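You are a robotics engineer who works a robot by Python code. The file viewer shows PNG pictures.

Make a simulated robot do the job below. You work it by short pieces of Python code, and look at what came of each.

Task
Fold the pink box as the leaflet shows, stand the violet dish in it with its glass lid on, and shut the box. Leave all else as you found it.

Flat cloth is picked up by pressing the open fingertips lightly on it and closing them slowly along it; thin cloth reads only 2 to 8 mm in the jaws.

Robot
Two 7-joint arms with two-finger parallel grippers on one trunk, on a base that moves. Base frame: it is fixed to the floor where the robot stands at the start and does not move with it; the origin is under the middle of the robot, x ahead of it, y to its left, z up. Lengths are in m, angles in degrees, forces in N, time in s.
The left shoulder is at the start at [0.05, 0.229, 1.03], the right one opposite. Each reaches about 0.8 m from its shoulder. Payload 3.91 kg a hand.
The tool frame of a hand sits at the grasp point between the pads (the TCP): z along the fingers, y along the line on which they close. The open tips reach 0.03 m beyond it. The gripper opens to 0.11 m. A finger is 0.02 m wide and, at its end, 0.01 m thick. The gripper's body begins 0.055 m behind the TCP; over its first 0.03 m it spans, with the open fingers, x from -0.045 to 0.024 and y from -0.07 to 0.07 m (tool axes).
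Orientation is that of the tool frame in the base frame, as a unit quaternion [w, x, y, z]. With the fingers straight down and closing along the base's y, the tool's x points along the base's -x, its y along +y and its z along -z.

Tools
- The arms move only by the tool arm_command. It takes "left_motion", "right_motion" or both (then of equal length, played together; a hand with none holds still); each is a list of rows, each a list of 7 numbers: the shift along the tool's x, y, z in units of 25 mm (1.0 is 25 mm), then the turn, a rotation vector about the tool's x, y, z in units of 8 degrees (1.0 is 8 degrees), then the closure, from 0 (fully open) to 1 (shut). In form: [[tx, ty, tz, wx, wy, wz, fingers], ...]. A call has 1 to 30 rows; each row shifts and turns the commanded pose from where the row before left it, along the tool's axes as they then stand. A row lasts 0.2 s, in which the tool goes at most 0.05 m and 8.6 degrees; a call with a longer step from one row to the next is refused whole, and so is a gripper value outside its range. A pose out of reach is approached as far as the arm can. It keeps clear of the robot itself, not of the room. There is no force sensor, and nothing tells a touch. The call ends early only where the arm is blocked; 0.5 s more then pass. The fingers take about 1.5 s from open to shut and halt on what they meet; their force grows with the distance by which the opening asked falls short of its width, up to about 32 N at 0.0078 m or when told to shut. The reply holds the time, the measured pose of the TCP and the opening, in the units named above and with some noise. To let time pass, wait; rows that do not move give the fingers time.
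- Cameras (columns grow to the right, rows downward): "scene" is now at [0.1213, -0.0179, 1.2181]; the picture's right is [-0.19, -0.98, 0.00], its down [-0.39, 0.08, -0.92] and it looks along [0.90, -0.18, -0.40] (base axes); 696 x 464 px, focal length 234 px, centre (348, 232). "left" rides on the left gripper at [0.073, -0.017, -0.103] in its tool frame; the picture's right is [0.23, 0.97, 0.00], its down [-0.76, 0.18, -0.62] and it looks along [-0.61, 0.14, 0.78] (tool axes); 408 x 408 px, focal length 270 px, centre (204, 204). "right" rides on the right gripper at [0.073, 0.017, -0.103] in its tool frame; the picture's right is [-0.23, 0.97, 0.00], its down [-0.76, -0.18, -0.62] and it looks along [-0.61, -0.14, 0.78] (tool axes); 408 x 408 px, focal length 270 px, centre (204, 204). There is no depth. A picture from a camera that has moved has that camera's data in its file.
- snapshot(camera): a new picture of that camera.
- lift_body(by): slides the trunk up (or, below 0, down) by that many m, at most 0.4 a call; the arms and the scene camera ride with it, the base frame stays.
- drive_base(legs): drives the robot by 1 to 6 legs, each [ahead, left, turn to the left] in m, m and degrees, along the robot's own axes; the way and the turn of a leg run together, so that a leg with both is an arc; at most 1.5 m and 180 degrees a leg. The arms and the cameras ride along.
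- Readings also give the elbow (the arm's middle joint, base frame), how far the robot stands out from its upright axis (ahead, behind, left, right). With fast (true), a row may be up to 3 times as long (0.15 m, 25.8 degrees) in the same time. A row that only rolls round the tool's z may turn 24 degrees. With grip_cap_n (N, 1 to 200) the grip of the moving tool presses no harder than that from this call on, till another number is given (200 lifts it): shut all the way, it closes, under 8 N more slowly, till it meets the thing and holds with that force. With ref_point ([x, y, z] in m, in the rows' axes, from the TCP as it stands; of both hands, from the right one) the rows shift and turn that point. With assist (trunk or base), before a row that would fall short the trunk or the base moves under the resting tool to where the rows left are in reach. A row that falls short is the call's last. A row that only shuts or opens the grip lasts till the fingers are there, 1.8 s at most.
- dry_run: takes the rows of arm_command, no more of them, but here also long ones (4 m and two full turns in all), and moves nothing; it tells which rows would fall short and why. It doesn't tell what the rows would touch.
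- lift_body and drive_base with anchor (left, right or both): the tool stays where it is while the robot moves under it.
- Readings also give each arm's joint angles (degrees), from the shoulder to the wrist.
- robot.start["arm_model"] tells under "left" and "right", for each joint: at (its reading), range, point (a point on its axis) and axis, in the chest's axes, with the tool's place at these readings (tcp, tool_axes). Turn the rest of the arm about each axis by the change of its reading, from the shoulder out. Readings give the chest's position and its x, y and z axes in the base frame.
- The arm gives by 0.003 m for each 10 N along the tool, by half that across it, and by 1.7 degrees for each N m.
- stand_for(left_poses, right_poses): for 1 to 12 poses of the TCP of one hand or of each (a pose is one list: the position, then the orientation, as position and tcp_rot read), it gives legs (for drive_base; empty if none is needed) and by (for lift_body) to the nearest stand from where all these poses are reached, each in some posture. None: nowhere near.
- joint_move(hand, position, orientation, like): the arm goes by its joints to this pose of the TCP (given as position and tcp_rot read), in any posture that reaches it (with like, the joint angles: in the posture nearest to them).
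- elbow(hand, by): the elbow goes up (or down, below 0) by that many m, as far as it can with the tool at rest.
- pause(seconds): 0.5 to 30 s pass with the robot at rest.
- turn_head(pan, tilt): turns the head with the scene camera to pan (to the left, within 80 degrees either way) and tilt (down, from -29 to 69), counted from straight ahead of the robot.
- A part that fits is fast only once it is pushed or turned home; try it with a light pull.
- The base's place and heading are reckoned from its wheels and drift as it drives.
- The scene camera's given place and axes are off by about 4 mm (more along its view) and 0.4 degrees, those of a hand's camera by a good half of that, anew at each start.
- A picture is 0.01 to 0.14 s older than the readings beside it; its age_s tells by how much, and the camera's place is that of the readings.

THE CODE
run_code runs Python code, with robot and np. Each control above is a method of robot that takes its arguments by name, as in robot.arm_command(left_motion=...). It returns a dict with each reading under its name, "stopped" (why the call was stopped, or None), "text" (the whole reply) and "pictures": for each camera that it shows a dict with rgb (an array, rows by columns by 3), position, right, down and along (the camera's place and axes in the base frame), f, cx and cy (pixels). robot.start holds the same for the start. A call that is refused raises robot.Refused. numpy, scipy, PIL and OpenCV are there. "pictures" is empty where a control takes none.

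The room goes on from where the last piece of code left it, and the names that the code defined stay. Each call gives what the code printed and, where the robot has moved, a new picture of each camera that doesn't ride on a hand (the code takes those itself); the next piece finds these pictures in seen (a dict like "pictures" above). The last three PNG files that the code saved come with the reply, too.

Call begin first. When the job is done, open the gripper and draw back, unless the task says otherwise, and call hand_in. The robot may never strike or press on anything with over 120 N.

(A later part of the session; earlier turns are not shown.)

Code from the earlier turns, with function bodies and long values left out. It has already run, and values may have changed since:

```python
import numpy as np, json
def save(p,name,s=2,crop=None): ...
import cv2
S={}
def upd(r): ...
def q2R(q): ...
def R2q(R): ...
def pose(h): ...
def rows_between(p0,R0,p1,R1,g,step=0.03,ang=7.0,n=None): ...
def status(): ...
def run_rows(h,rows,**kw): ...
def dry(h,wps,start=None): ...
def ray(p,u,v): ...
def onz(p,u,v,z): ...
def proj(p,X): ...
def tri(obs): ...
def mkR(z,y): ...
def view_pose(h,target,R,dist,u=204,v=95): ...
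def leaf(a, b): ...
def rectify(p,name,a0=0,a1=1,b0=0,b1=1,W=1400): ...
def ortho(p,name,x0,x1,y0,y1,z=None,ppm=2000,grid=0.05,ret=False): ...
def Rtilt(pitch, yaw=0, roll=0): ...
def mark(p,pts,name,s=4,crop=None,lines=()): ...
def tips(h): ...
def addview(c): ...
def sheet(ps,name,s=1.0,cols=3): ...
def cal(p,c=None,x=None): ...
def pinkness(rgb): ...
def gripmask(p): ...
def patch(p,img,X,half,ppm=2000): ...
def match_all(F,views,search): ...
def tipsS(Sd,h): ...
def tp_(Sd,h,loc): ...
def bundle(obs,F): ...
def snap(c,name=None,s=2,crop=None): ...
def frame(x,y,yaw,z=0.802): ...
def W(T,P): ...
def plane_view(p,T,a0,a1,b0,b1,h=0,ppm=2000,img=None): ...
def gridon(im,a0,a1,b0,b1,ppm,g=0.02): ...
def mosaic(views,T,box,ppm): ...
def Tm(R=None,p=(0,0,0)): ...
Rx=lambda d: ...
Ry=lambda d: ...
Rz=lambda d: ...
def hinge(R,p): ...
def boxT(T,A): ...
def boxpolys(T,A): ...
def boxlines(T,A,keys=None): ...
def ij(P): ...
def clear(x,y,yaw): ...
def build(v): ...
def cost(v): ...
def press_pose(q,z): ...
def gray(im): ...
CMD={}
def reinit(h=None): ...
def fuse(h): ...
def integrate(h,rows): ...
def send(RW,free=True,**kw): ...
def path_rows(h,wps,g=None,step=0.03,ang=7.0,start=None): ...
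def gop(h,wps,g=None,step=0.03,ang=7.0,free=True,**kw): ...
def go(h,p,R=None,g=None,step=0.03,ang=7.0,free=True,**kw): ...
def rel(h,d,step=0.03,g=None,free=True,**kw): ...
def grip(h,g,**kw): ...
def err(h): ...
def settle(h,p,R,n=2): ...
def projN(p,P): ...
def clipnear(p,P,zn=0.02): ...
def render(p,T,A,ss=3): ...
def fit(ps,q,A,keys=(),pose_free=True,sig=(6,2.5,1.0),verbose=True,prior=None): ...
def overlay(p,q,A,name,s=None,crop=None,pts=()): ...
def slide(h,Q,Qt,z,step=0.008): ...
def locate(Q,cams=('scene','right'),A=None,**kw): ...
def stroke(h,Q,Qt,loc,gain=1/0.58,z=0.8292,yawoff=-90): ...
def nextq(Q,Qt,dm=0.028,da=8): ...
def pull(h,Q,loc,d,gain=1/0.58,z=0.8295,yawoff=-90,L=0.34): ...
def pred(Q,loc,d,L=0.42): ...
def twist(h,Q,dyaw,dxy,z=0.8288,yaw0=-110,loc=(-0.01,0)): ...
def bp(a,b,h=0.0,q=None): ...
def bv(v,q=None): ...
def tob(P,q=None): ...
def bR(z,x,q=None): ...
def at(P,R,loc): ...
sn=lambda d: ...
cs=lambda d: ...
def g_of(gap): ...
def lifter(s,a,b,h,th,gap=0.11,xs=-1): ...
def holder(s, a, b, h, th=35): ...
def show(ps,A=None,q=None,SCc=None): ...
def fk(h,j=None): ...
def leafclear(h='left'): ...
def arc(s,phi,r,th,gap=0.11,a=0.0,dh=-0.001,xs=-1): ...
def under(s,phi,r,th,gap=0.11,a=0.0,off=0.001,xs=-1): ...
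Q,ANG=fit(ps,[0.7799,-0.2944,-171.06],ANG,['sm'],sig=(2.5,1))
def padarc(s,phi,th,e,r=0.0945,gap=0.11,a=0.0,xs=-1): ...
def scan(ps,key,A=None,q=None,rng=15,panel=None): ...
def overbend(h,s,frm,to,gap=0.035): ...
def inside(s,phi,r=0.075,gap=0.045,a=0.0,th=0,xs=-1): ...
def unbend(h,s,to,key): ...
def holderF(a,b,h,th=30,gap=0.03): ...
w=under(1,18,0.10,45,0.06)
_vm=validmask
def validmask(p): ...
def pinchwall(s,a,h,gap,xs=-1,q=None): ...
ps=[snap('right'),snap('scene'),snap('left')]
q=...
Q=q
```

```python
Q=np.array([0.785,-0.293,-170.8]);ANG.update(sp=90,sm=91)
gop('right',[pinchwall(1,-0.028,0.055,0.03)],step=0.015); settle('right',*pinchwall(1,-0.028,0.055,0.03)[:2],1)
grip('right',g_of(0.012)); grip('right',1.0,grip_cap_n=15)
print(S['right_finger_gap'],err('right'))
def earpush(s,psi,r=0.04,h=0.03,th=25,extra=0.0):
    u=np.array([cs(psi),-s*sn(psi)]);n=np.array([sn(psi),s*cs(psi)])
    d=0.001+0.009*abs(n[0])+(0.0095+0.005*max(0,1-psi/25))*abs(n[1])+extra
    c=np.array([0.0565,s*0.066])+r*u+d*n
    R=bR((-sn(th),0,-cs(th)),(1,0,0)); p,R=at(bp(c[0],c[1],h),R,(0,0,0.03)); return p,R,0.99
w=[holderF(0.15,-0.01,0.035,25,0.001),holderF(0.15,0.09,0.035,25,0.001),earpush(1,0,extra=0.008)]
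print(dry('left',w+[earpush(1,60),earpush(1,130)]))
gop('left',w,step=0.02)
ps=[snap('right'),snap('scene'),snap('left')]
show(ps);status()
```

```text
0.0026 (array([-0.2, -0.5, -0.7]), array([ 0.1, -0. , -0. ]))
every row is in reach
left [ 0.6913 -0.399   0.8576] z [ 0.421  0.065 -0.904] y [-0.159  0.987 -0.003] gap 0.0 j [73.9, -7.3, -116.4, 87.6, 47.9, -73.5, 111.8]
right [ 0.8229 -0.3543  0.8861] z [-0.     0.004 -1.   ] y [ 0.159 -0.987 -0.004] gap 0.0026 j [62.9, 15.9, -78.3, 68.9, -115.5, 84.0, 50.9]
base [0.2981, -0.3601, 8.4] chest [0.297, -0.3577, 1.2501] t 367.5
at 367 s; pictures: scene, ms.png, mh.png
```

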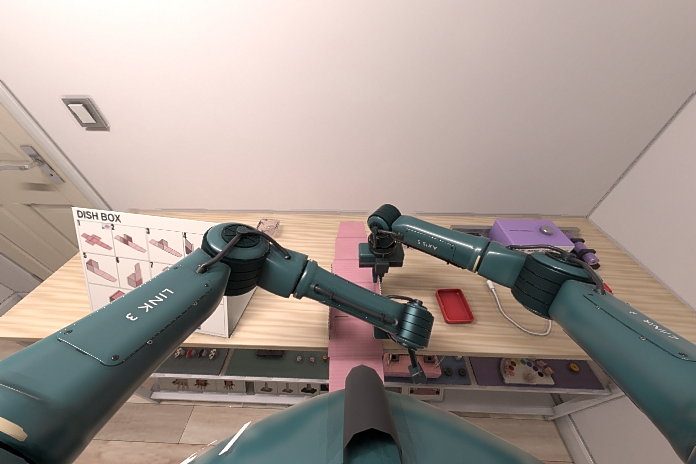

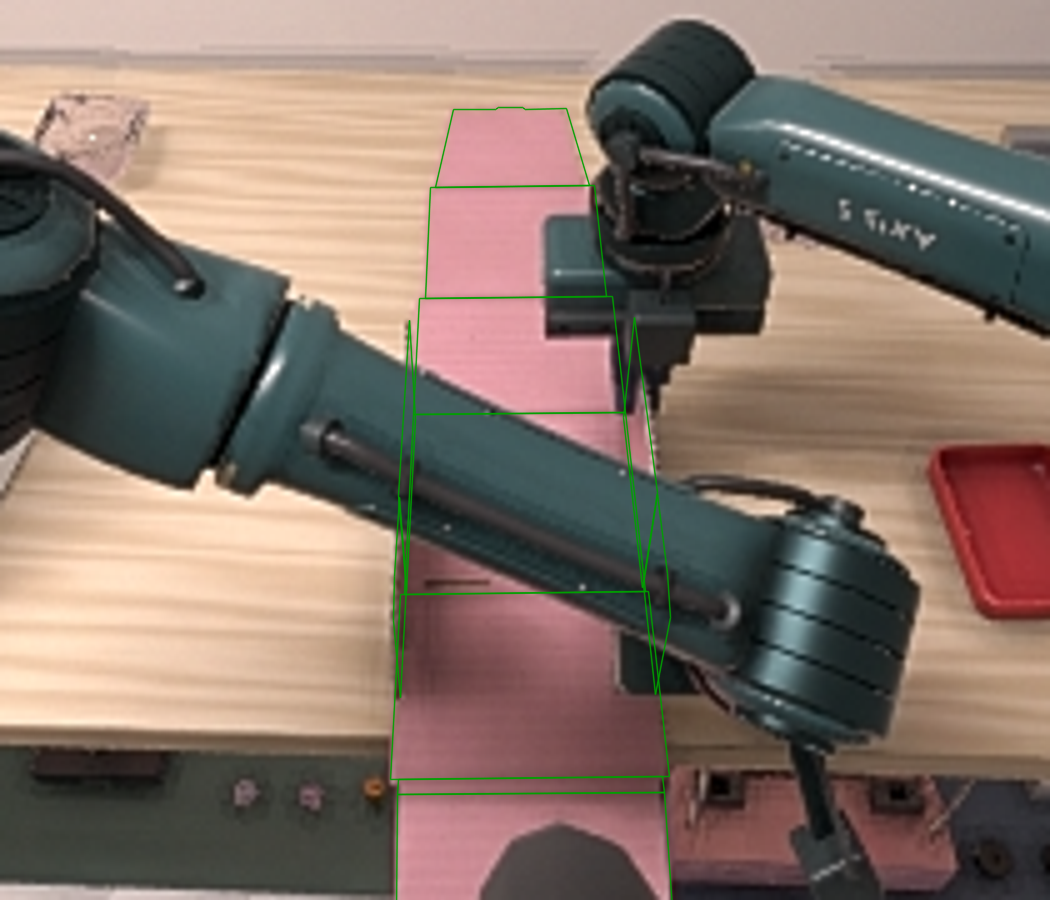

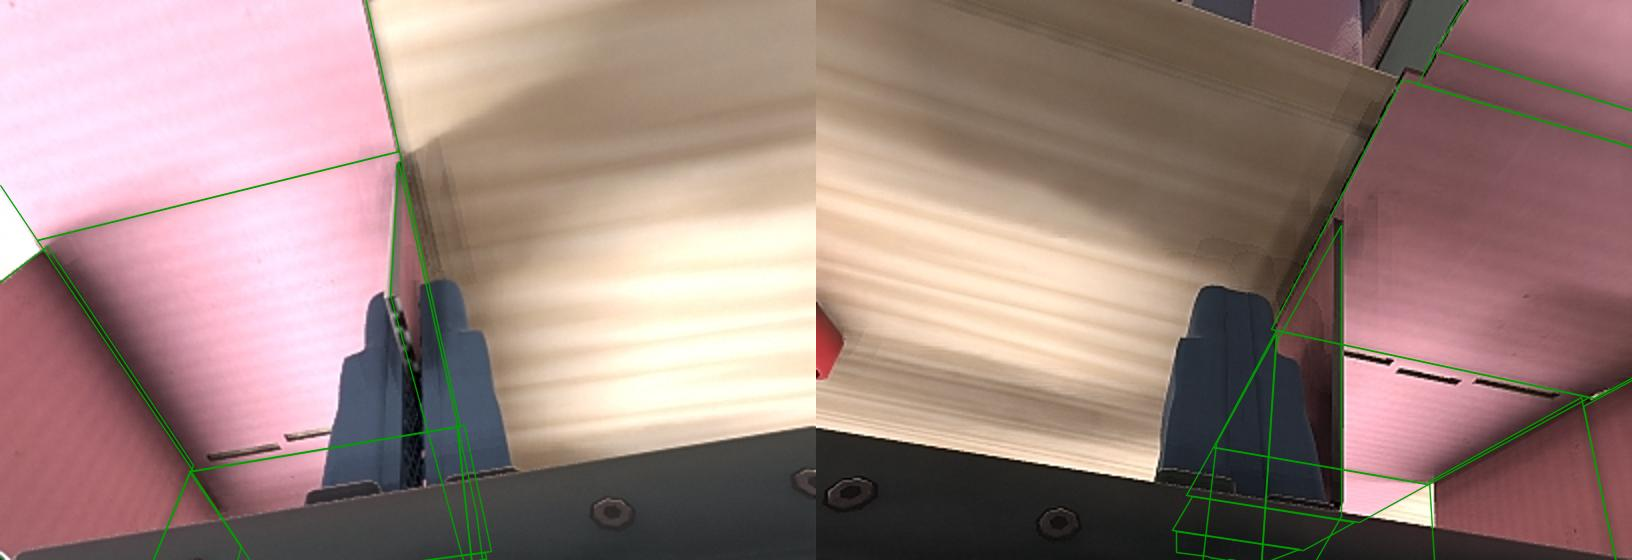

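```python
gop('left',[earpush(1,ps_) for ps_ in range(0,91,10)],step=0.008,free=False)
ps=[snap('right'),snap('scene'),snap('left')]
show(ps,dict(ANG,ep=90));print(err('left'),err('right'))
```

```text
(array([ 0. ,  0.9, -1.1]), array([-0.2, -0.4, -0.3])) (array([ 0.1, -0.5, -0.5]), array([-0.2, -0.3, -0. ]))
at 371 s; pictures: scene, ms.png, mh.png
```

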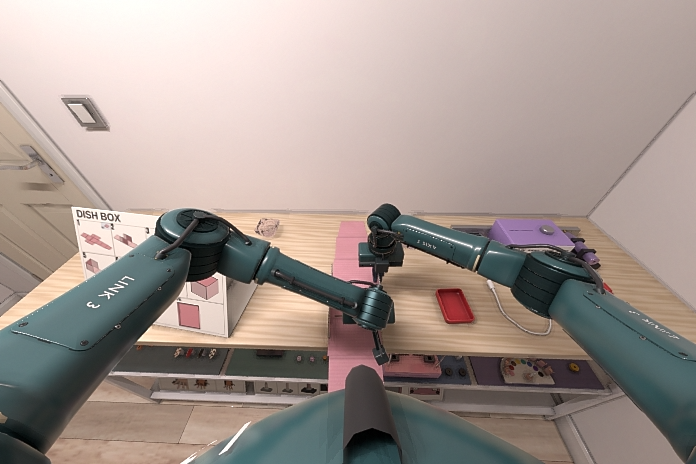

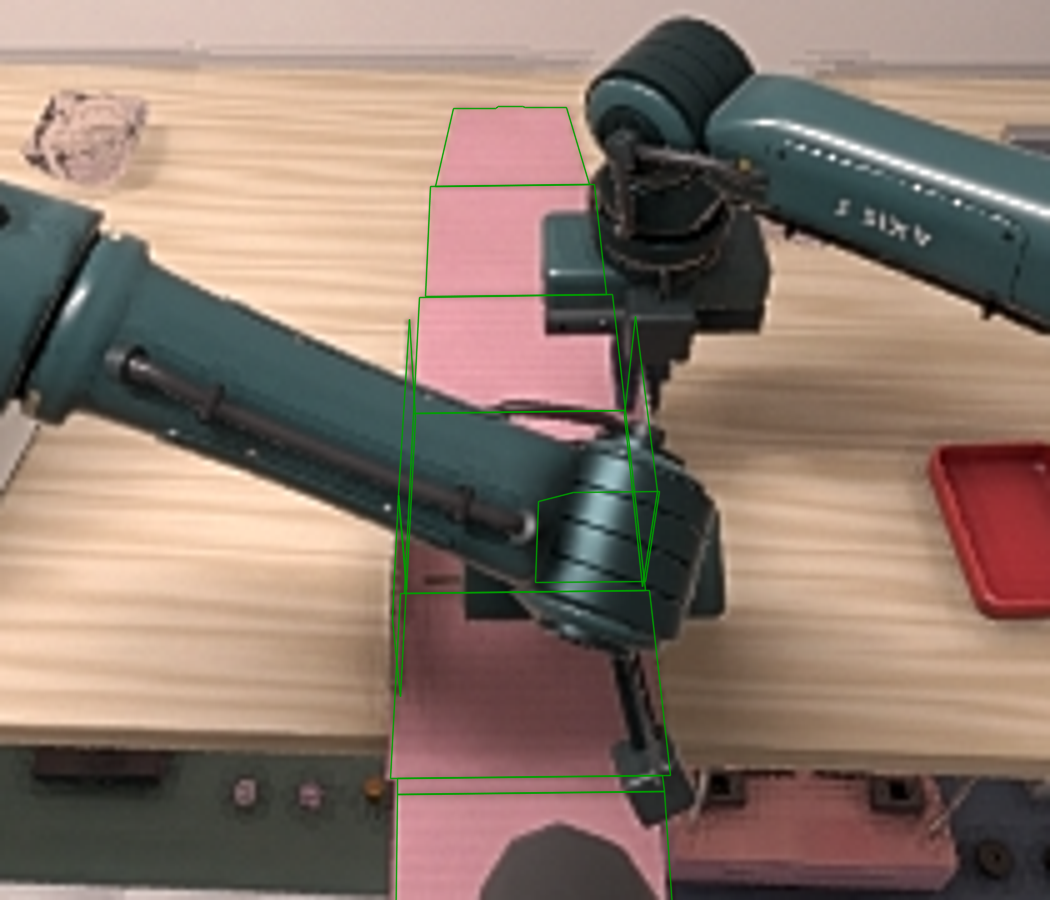

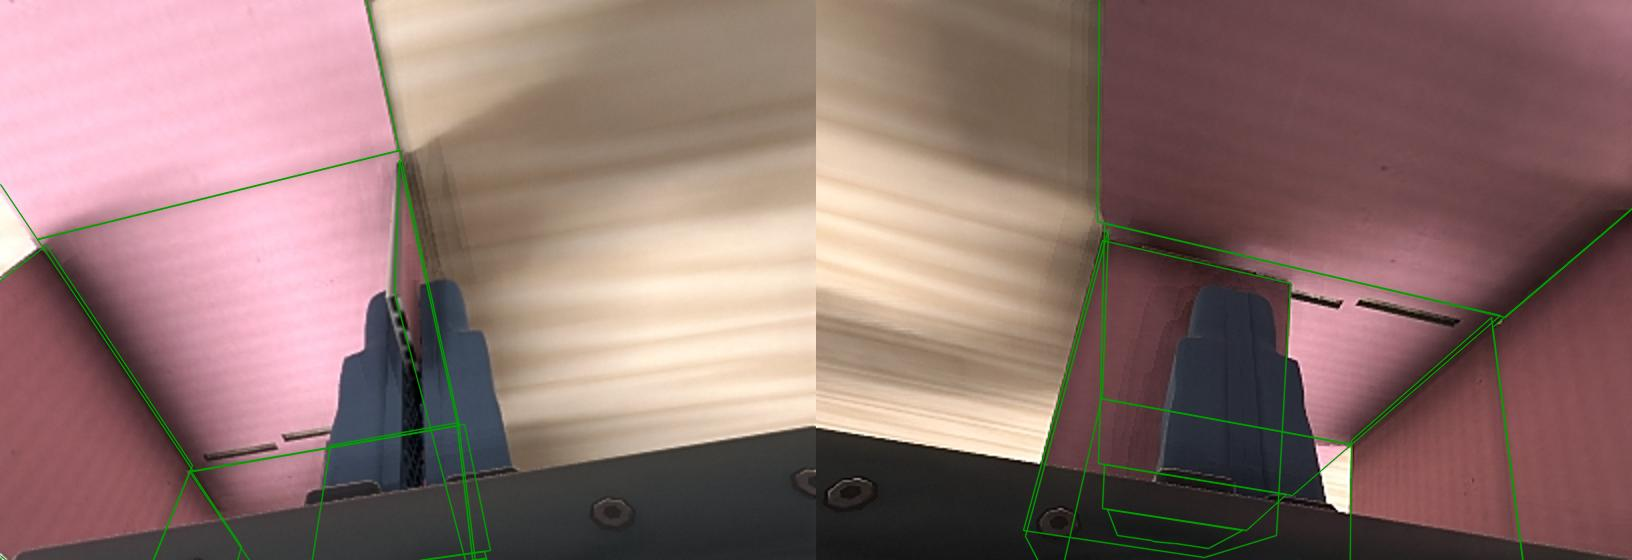

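```python
gop('left',[earpush(1,ps_) for ps_ in (100,110,120,128)],step=0.008,free=False)
p1=snap('left'); scan([p1],'ep',dict(ANG,ep=128))
gop('left',[earpush(1,ps_) for ps_ in (115,100,85,70)]+[holderF(0.135,0.02,0.035,25,0.001)],step=0.01,free=False)
upd(robot.pause(seconds=0.5))
ps=[snap('left'),snap('scene')]
ANG['ep']=scan(ps[:1],'ep',dict(ANG,ep=86),rng=25)
show(ps+[p1])
```

```text
ep [('left', 113.0, 0.0)]
ep [('left', 61.0, 0.0)]
at 375 s; pictures: scene, ms.png, mh.png
```

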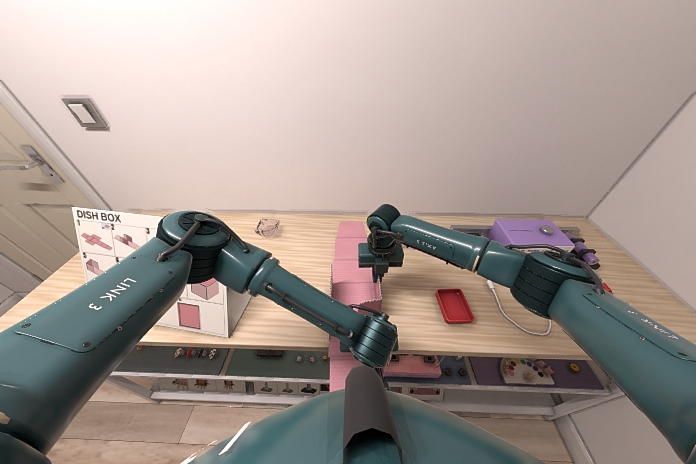

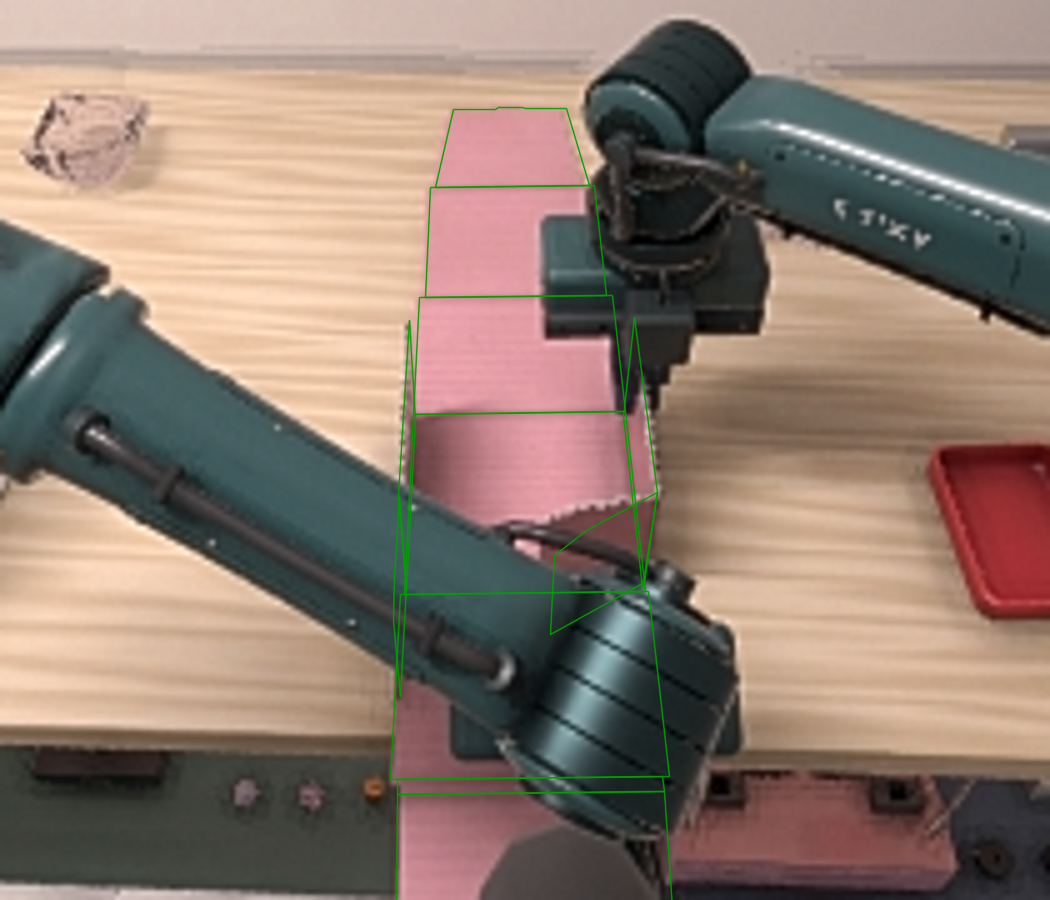

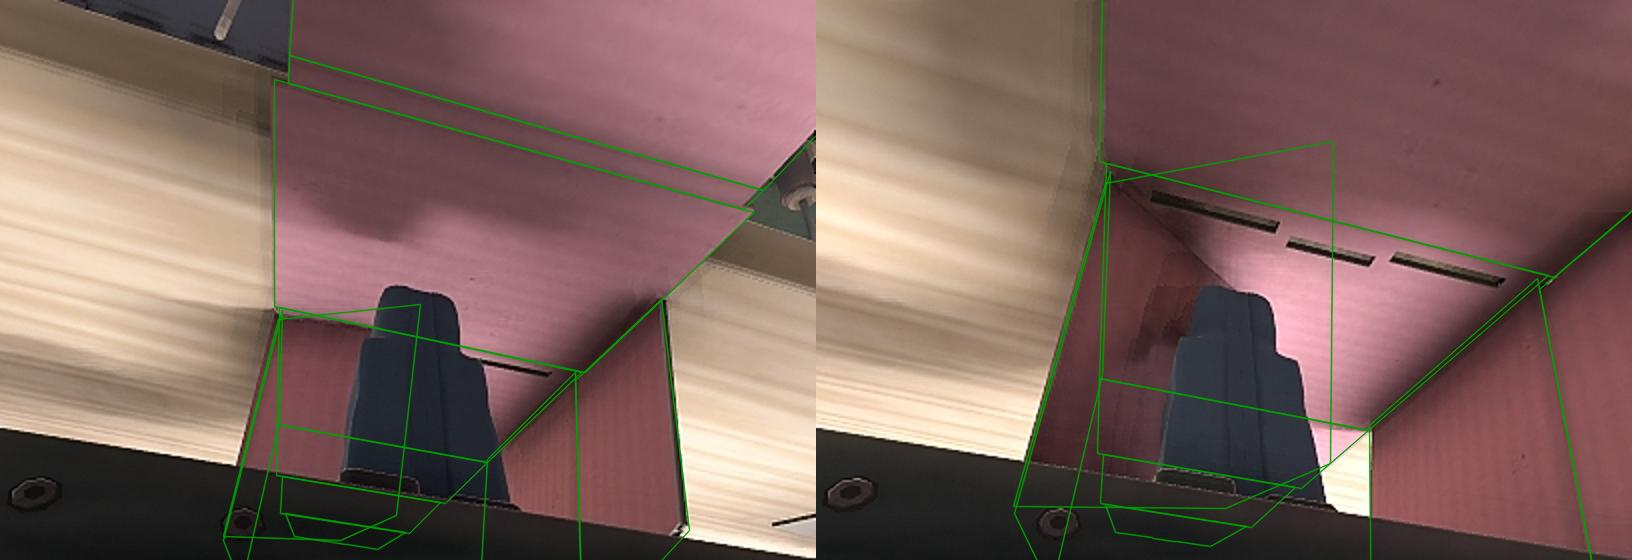

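```python
gop('left',[earpush(1,ps_) for ps_ in (70,85,100,115,125,133)],step=0.01,free=False)
gop('left',[earpush(1,ps_) for ps_ in (115,100,85,70)]+[holderF(0.15,0.0,0.035,25,0.001)],step=0.012,free=False)
gop('left',[holderF(0.15,-0.09,0.035,25,0.001),earpush(-1,0,extra=0.008)],step=0.02)
ps=[snap('left'),snap('scene')]
ANG['ep']=scan(ps[1:],'ep',dict(ANG,ep=85),rng=15)
show(ps)
```

```text
ep [('scene', 80.5, 17.1)]
at 384 s; pictures: scene, ms.png, mh.png
```

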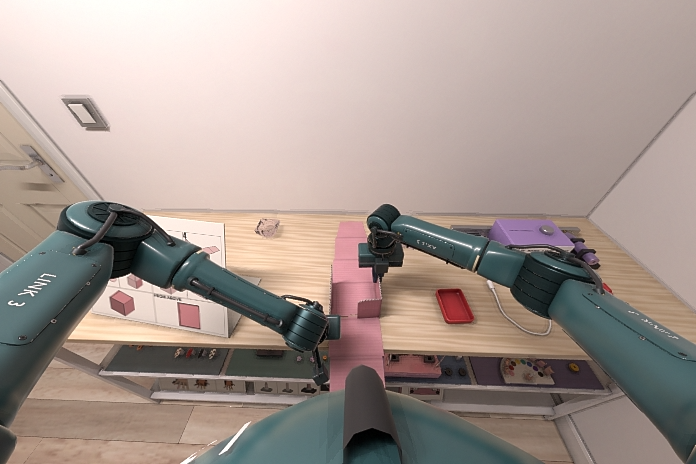

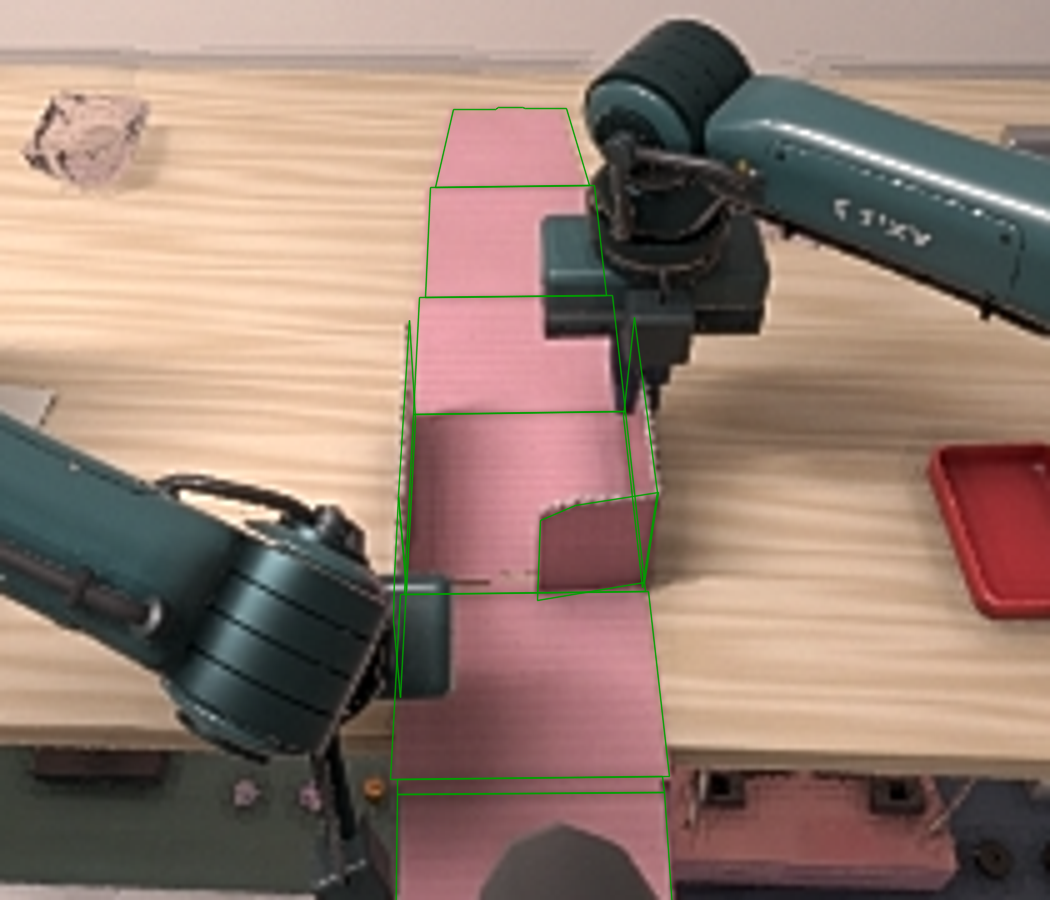

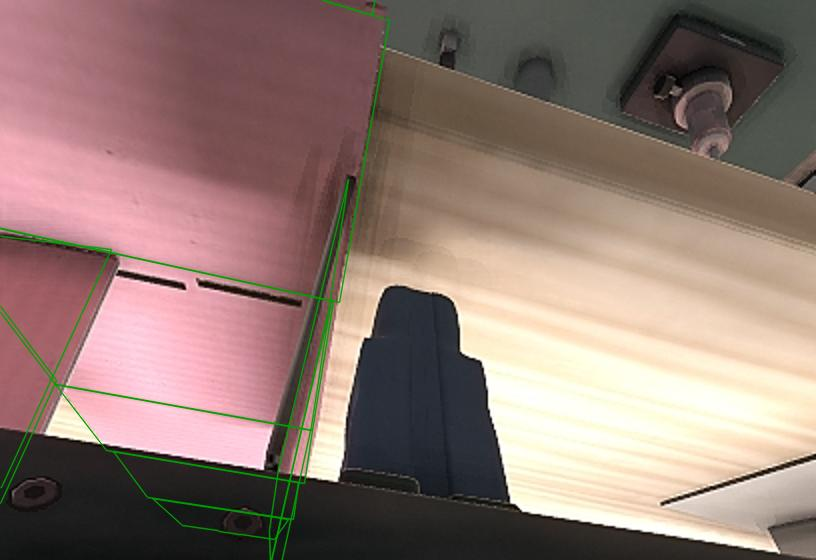

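```python
ANG['ep']=84
gop('left',[earpush(-1,ps_,r=0.043,h=0.023) for ps_ in range(0,71,10)],step=0.008,free=False)
ps=[snap('left'),snap('scene'),snap('right')]
show(ps,dict(ANG,em=70))
```

```text
at 388 s; pictures: scene, ms.png, mh.png
```

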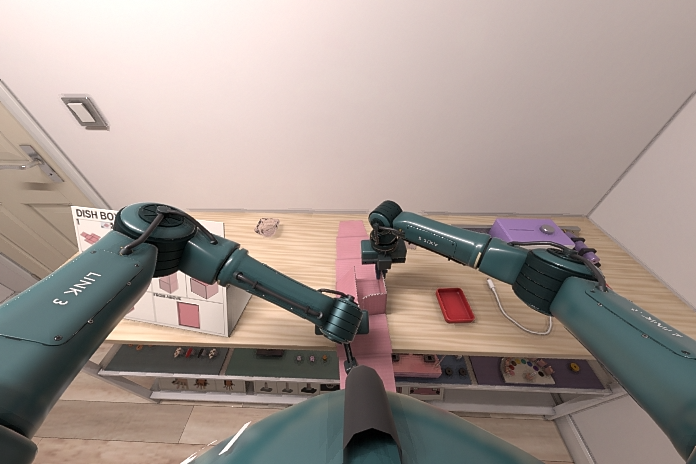

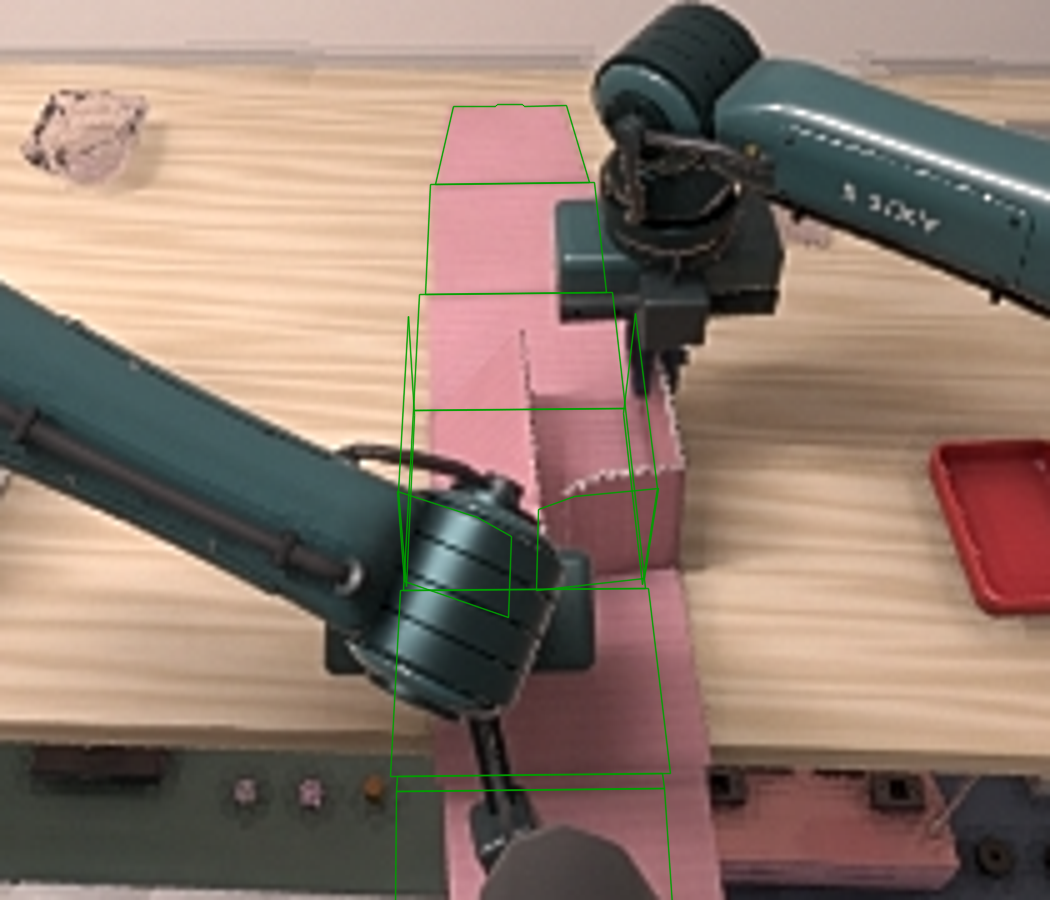

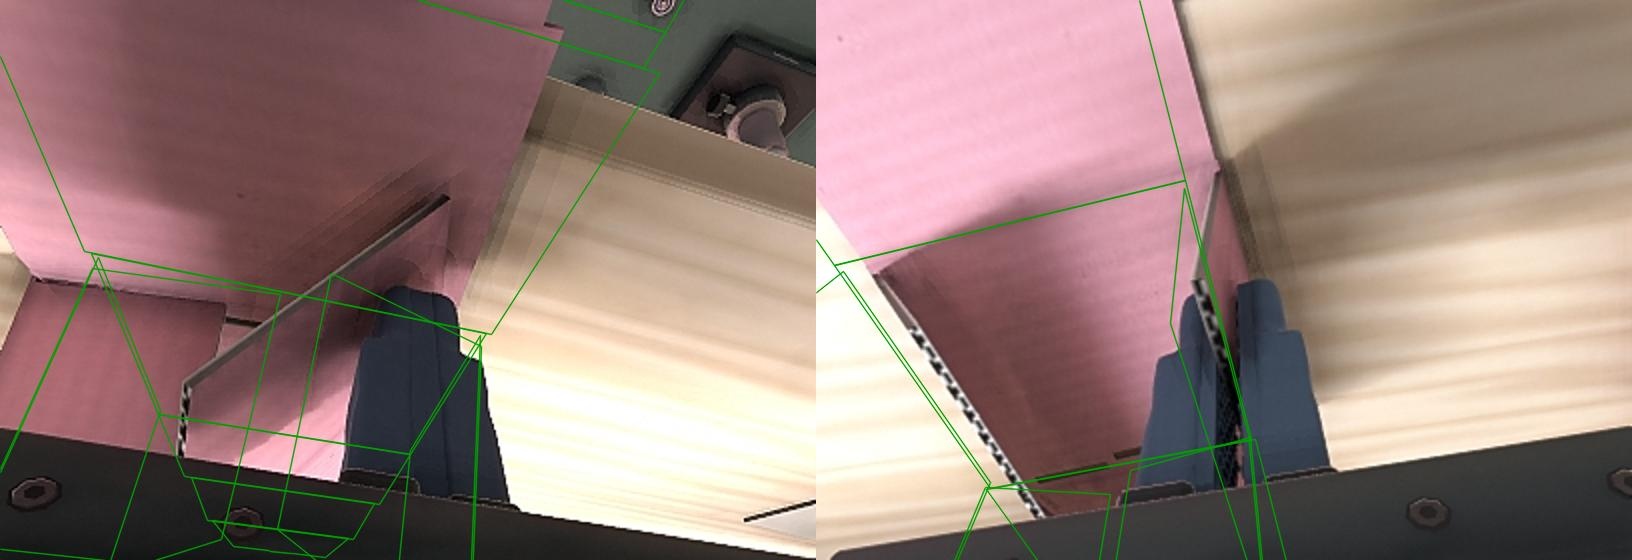

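```python
print(err('left'),err('right'))
gop('left',[earpush(-1,ps_,r=0.043,h=0.023) for ps_ in range(60,-1,-10)]+[earpush(-1,0,r=0.043,h=0.023,extra=0.015)],step=0.008,free=False)
upd(robot.pause(seconds=0.5))
print(err('left'),err('right'),S['right_finger_gap'])
ps=[snap('left'),snap('scene'),snap('right')]
show(ps)
```

```text
(array([-8.3,  3. ,  1.7]), array([1. , 1.3, 0.3])) (array([ 7.9, -8.1,  2.8]), array([-1.6, -1. ,  0.2]))
(array([-0.4,  0.9,  0.3]), array([ 0.1, -0.1, -0. ])) (array([ 0.3, -0.2,  2. ]), array([-0.4, -0.3,  0.3])) 0.0023
at 391 s; pictures: scene, ms.png, mh.png
```

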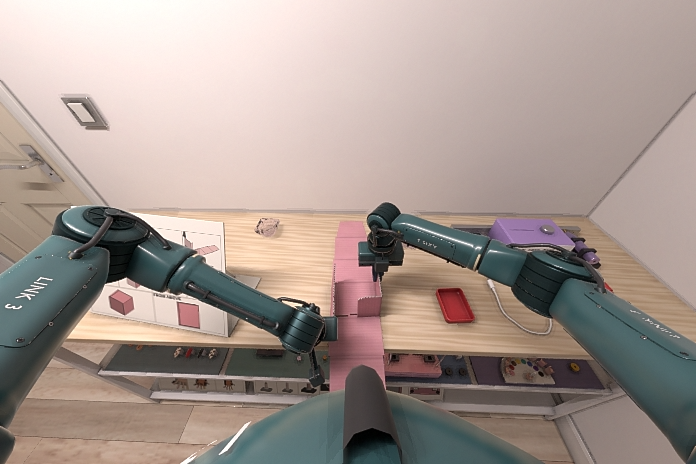

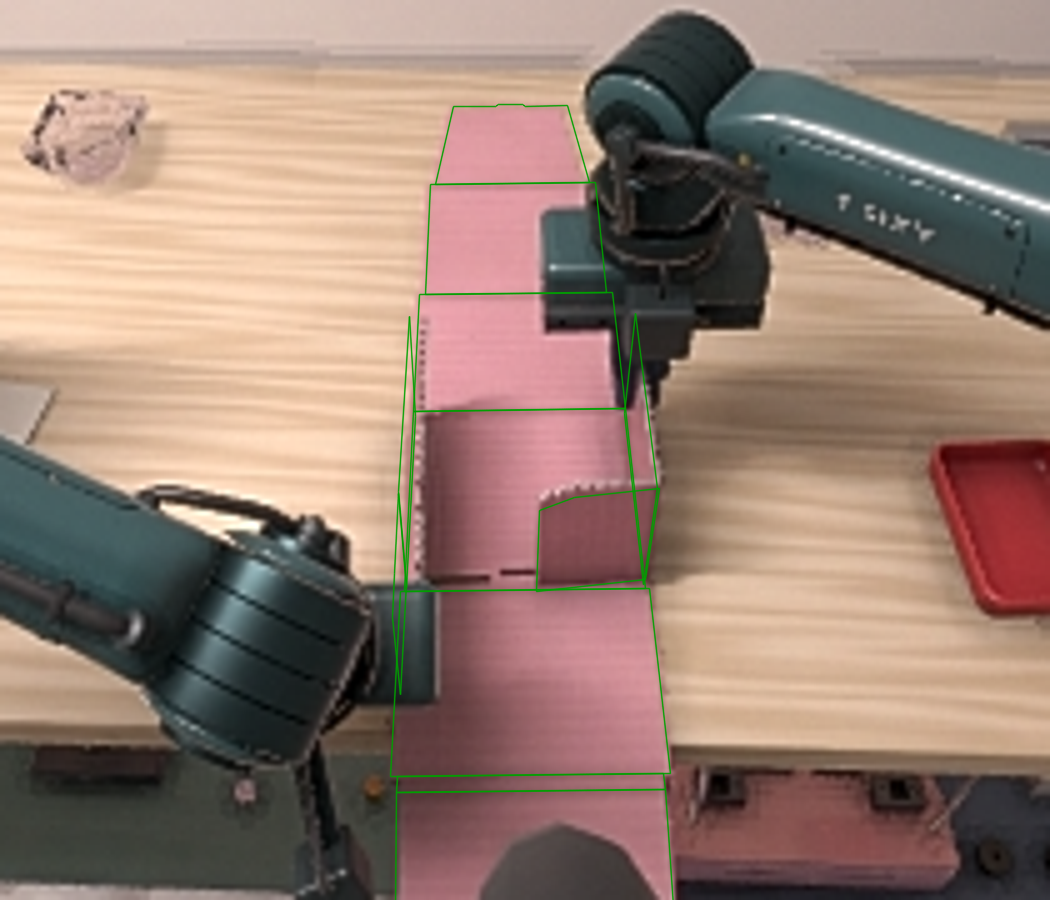

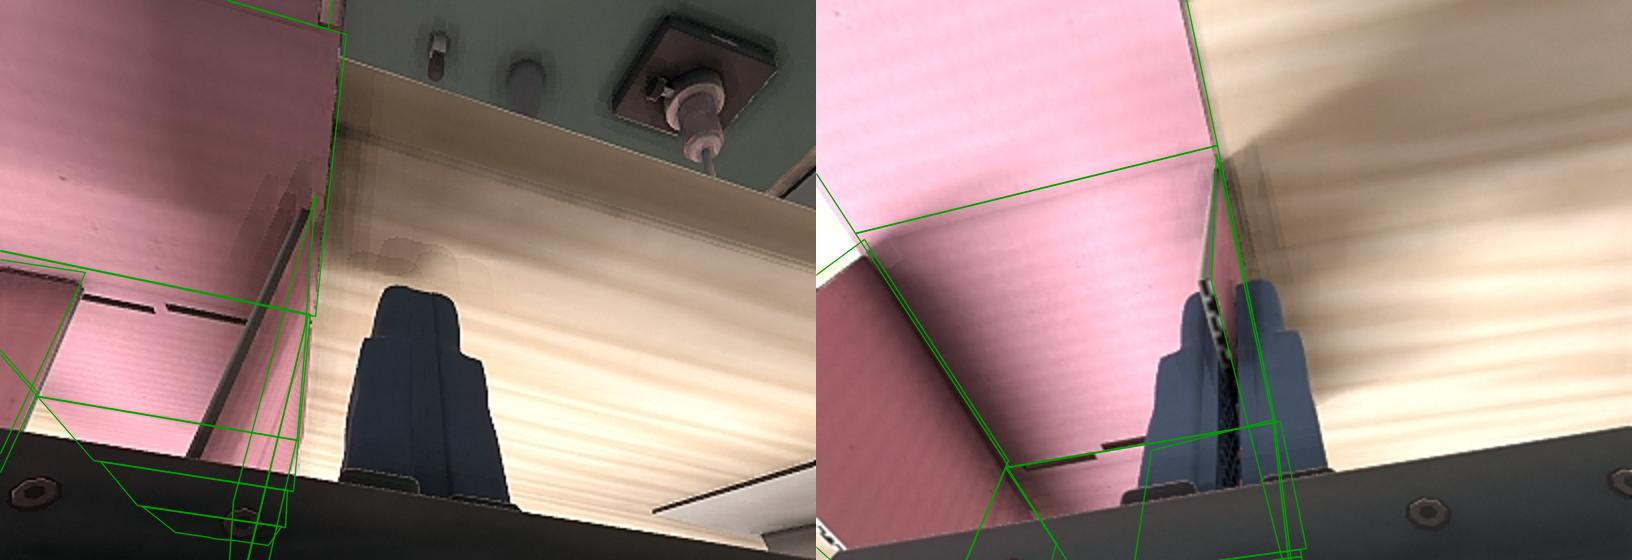

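```python
def guarded(h,wps,other=None,step=0.006,ang=5,lim=0.0045,chunk=3):
    rows=path_rows(h,wps,None,step,ang)
    for i in range(0,len(rows),chunk):
        send({h:rows[i:i+chunk]},False)
        es=[np.linalg.norm(pose(k)[0]-CMD[k][0]) for k in([h]+([other] if other else []))]
        if max(es)>lim:
            print('GUARD at row',i+chunk,'of',len(rows),err(h),err(other) if other else '');return False
    return True
grip('right',g_of(0.025),grip_cap_n=200)
rel('right',[0,0,0.07],step=0.015,free=False)
gop('right',[pinchwall(1,0.0,0.15,0.025)])
go('right',bp(0.03,0.16,0.19),Rtilt(0,-171))
w=[holderF(0.13,-0.12,0.14,10,0.04),(bp(0.05,-0.11,0.19),Rtilt(0,-80)),pinchwall(-1,-0.02,0.15,0.04),pinchwall(-1,-0.028,0.125,0.04)]
print(dry('left',w));gop('left',w);print(leafclear(),S['left_joint angles'])
upd(robot.pause(seconds=0.5))
ps=[snap('left'),snap('scene'),snap('right')]
ANG['sm']=97
for sub in([0],[2],[0,1,2]): q,_=fit([ps[i] for i in sub],Q,ANG,sig=(2.5,1))
Q=q
ANG['sp']=scan(ps[::2],'sp');ANG['sm']=scan(ps[::2],'sm')
show(ps)
```

```text
every row is in reach
0.197 [90.0, 14.9, -110.3, 74.5, 95.6, -70.4, -120.3]
fit [   0.7821   -0.2918 -169.9962] {}
fit [   0.7822   -0.2915 -169.5547] {}
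fit [   0.782    -0.2919 -169.6779] {}
sp [('left', 89.5, 29.9), ('right', 90.0, 29.6)]
sm [('left', 97.5, 29.8), ('right', 111.0, 0.9)]
at 405 s; pictures: scene, ms.png, mh.png
```

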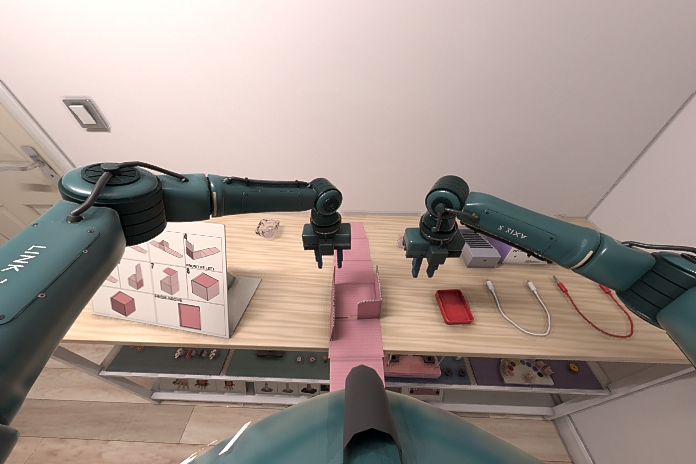

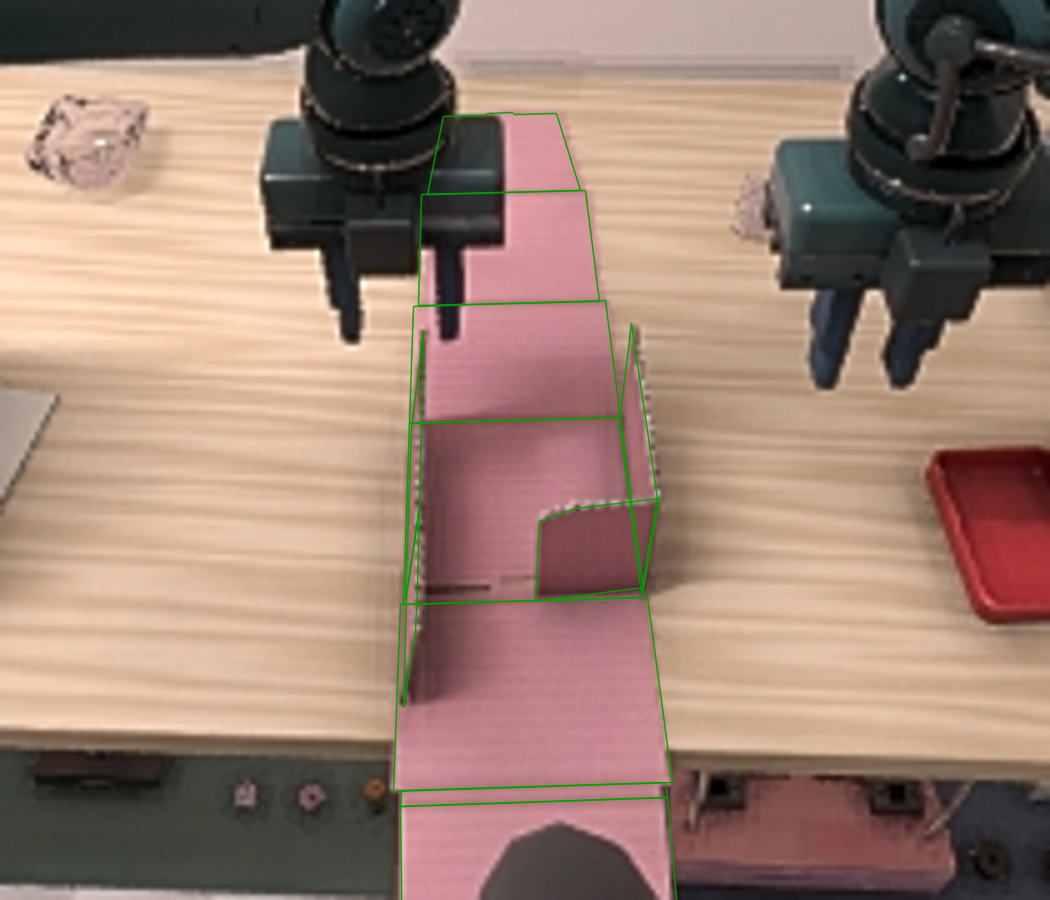

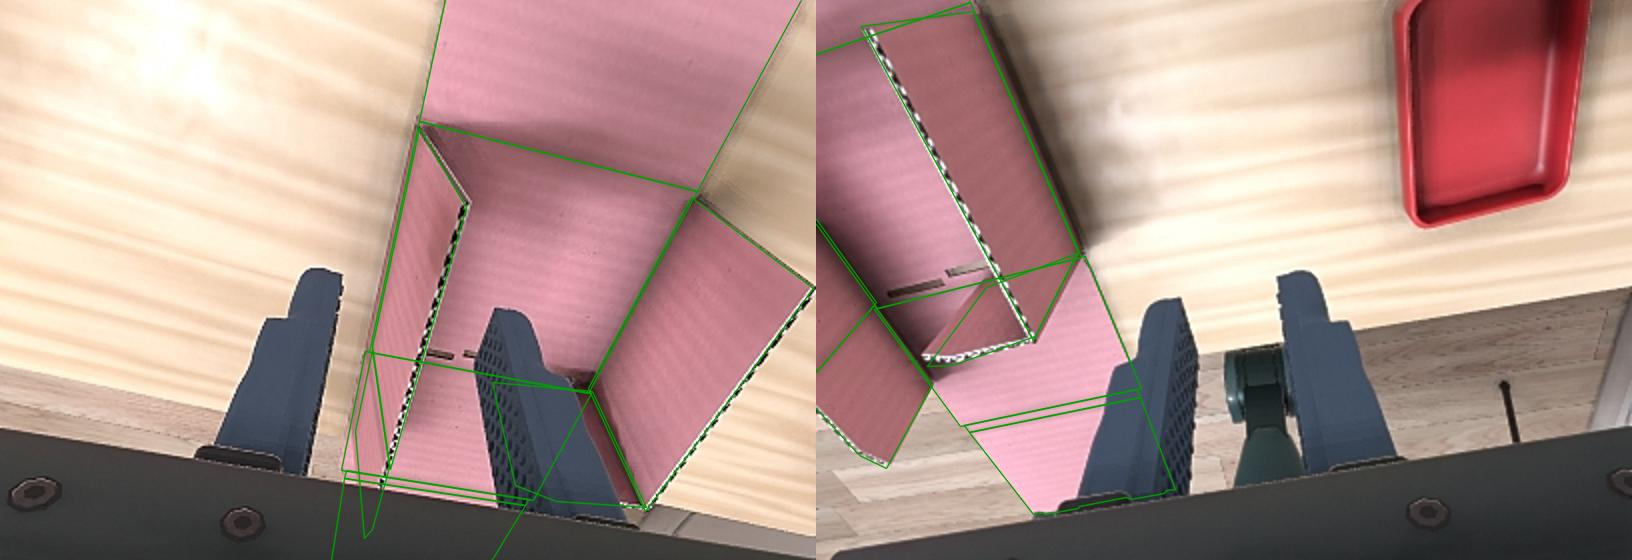

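```python
ANG['ep']=87
gop('left',[pinchwall(-1,-0.028,0.055,0.04)],step=0.015); settle('left',*pinchwall(-1,-0.028,0.055,0.04)[:2],1)
grip('left',g_of(0.014)); grip('left',1.0,grip_cap_n=15);ANG['sm']=90
print(S['left_finger_gap'],err('left'))
w=[(bp(0.12,0.14,0.19),Rtilt(0,-80),0.99),holderF(0.16,0.05,0.14,20,0.001),holderF(0.16,-0.02,0.06,25,0.001),holderF(0.15,-0.09,0.035,25,0.001),earpush(-1,0,extra=0.008)]
print(dry('right',w+[earpush(-1,60),earpush(-1,130)]))
```

```text
0.0021 (array([-0.4, -0.3, -0.8]), array([0. , 0.1, 0. ]))
every row is in reach
at 409 s; pictures: scene
```

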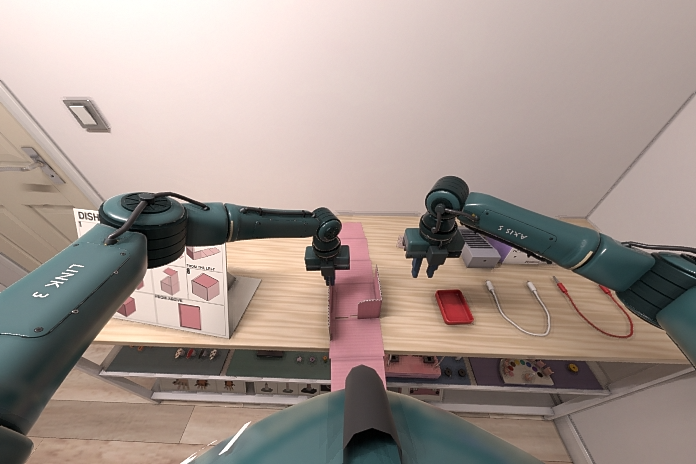

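```python
gop('right',w[:3],step=0.025); gop('right',w[3:],step=0.02); print(err('right'),S['right_joint angles'],S['right_elbow'])
ok=guarded('right',[earpush(-1,ps_) for ps_ in range(0,91,10)],'left',step=0.008)
ps=[snap('right'),snap('scene'),snap('left')]
show(ps,dict(ANG,em=90));print(ok,err('left'),err('right'))
```

```text
(array([-1.1, -0.5,  1.1]), array([-0.2,  0. ,  0.1])) [64.9, -0.1, -107.6, 92.3, -141.8, 80.0, -76.6] [0.6512, -0.5142, 1.1196]
True (array([ 0.2,  0.1, -0.5]), array([ 0. , -0.1,  0.2])) (array([-1.6, -1.7,  0.3]), array([-0. ,  0.2,  0.3]))
at 423 s; pictures: scene, ms.png, mh.png
```

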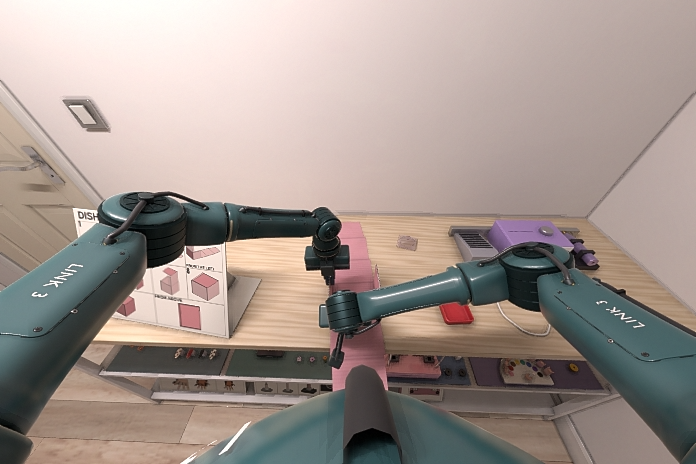

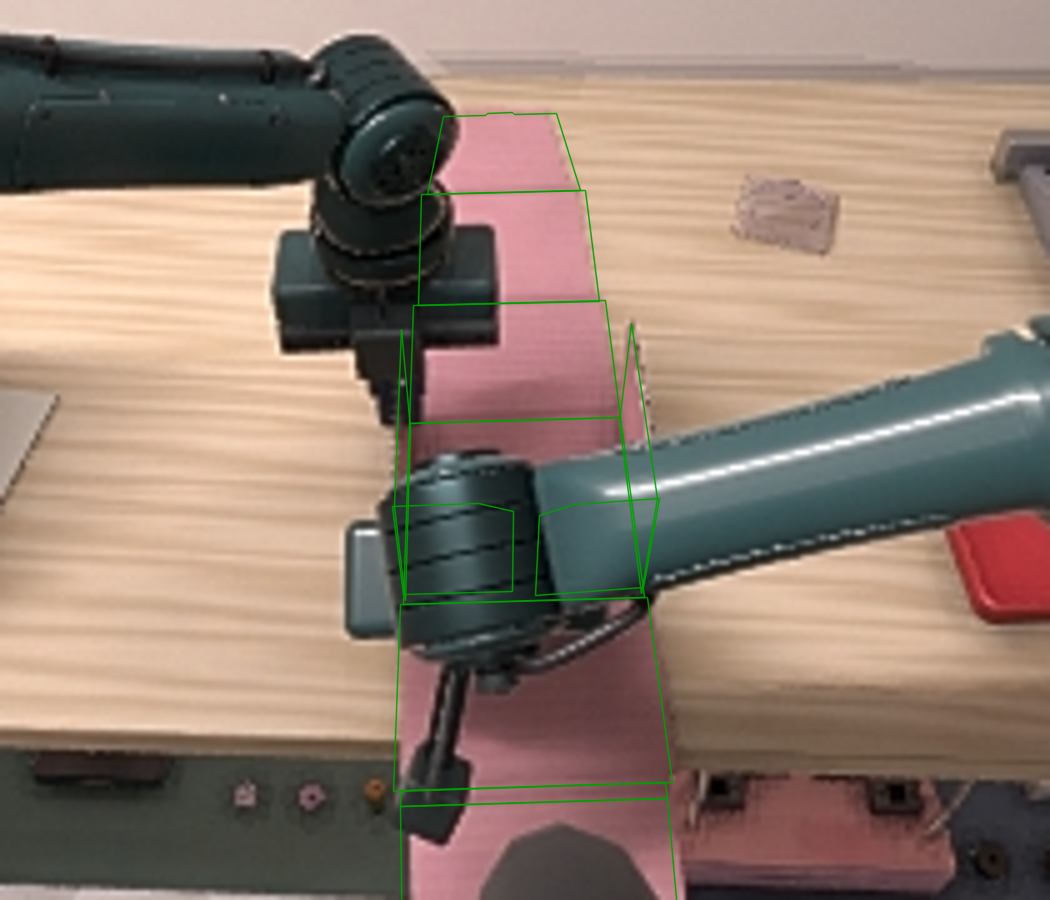

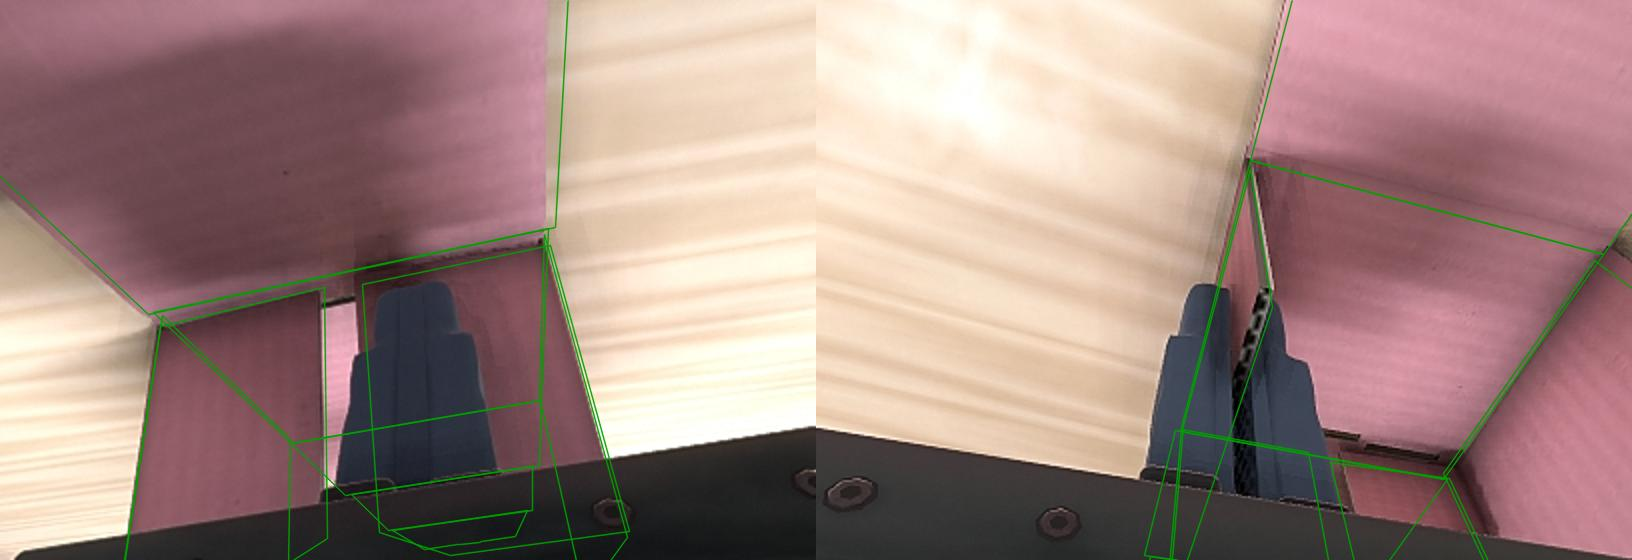

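```python
ok=guarded('right',[earpush(-1,ps_) for ps_ in (100,110,120,128,135)],'left',step=0.008)
p1=snap('right')
gop('right',[earpush(-1,ps_) for ps_ in (115,100,85,70)]+[holderF(0.15,0.0,0.05,25,0.001),holderF(0.16,0.08,0.12,20,0.001)],step=0.012,free=False)
upd(robot.pause(seconds=0.5))
ps=[snap('right'),snap('scene'),snap('left')]
ANG['em']=85
Q,_=fit(ps[::2],Q,ANG,sig=(2.5,1))
scan(ps,'em');scan(ps,'ep');scan(ps,'sp')
show(ps)
```

```text
fit [   0.783   -0.291 -169.253] {}
em [('right', 88.0, 17.7), ('scene', 86.5, 16.0), ('left', 70.0, 0.0)]
ep [('right', 92.0, 17.0), ('scene', 87.5, 17.6), ('left', 91.0, 13.0)]
sp [('right', 92.5, 10.2), ('scene', 89.5, 11.5), ('left', 103.5, 0.5)]
at 430 s; pictures: scene, ms.png, mh.png
```

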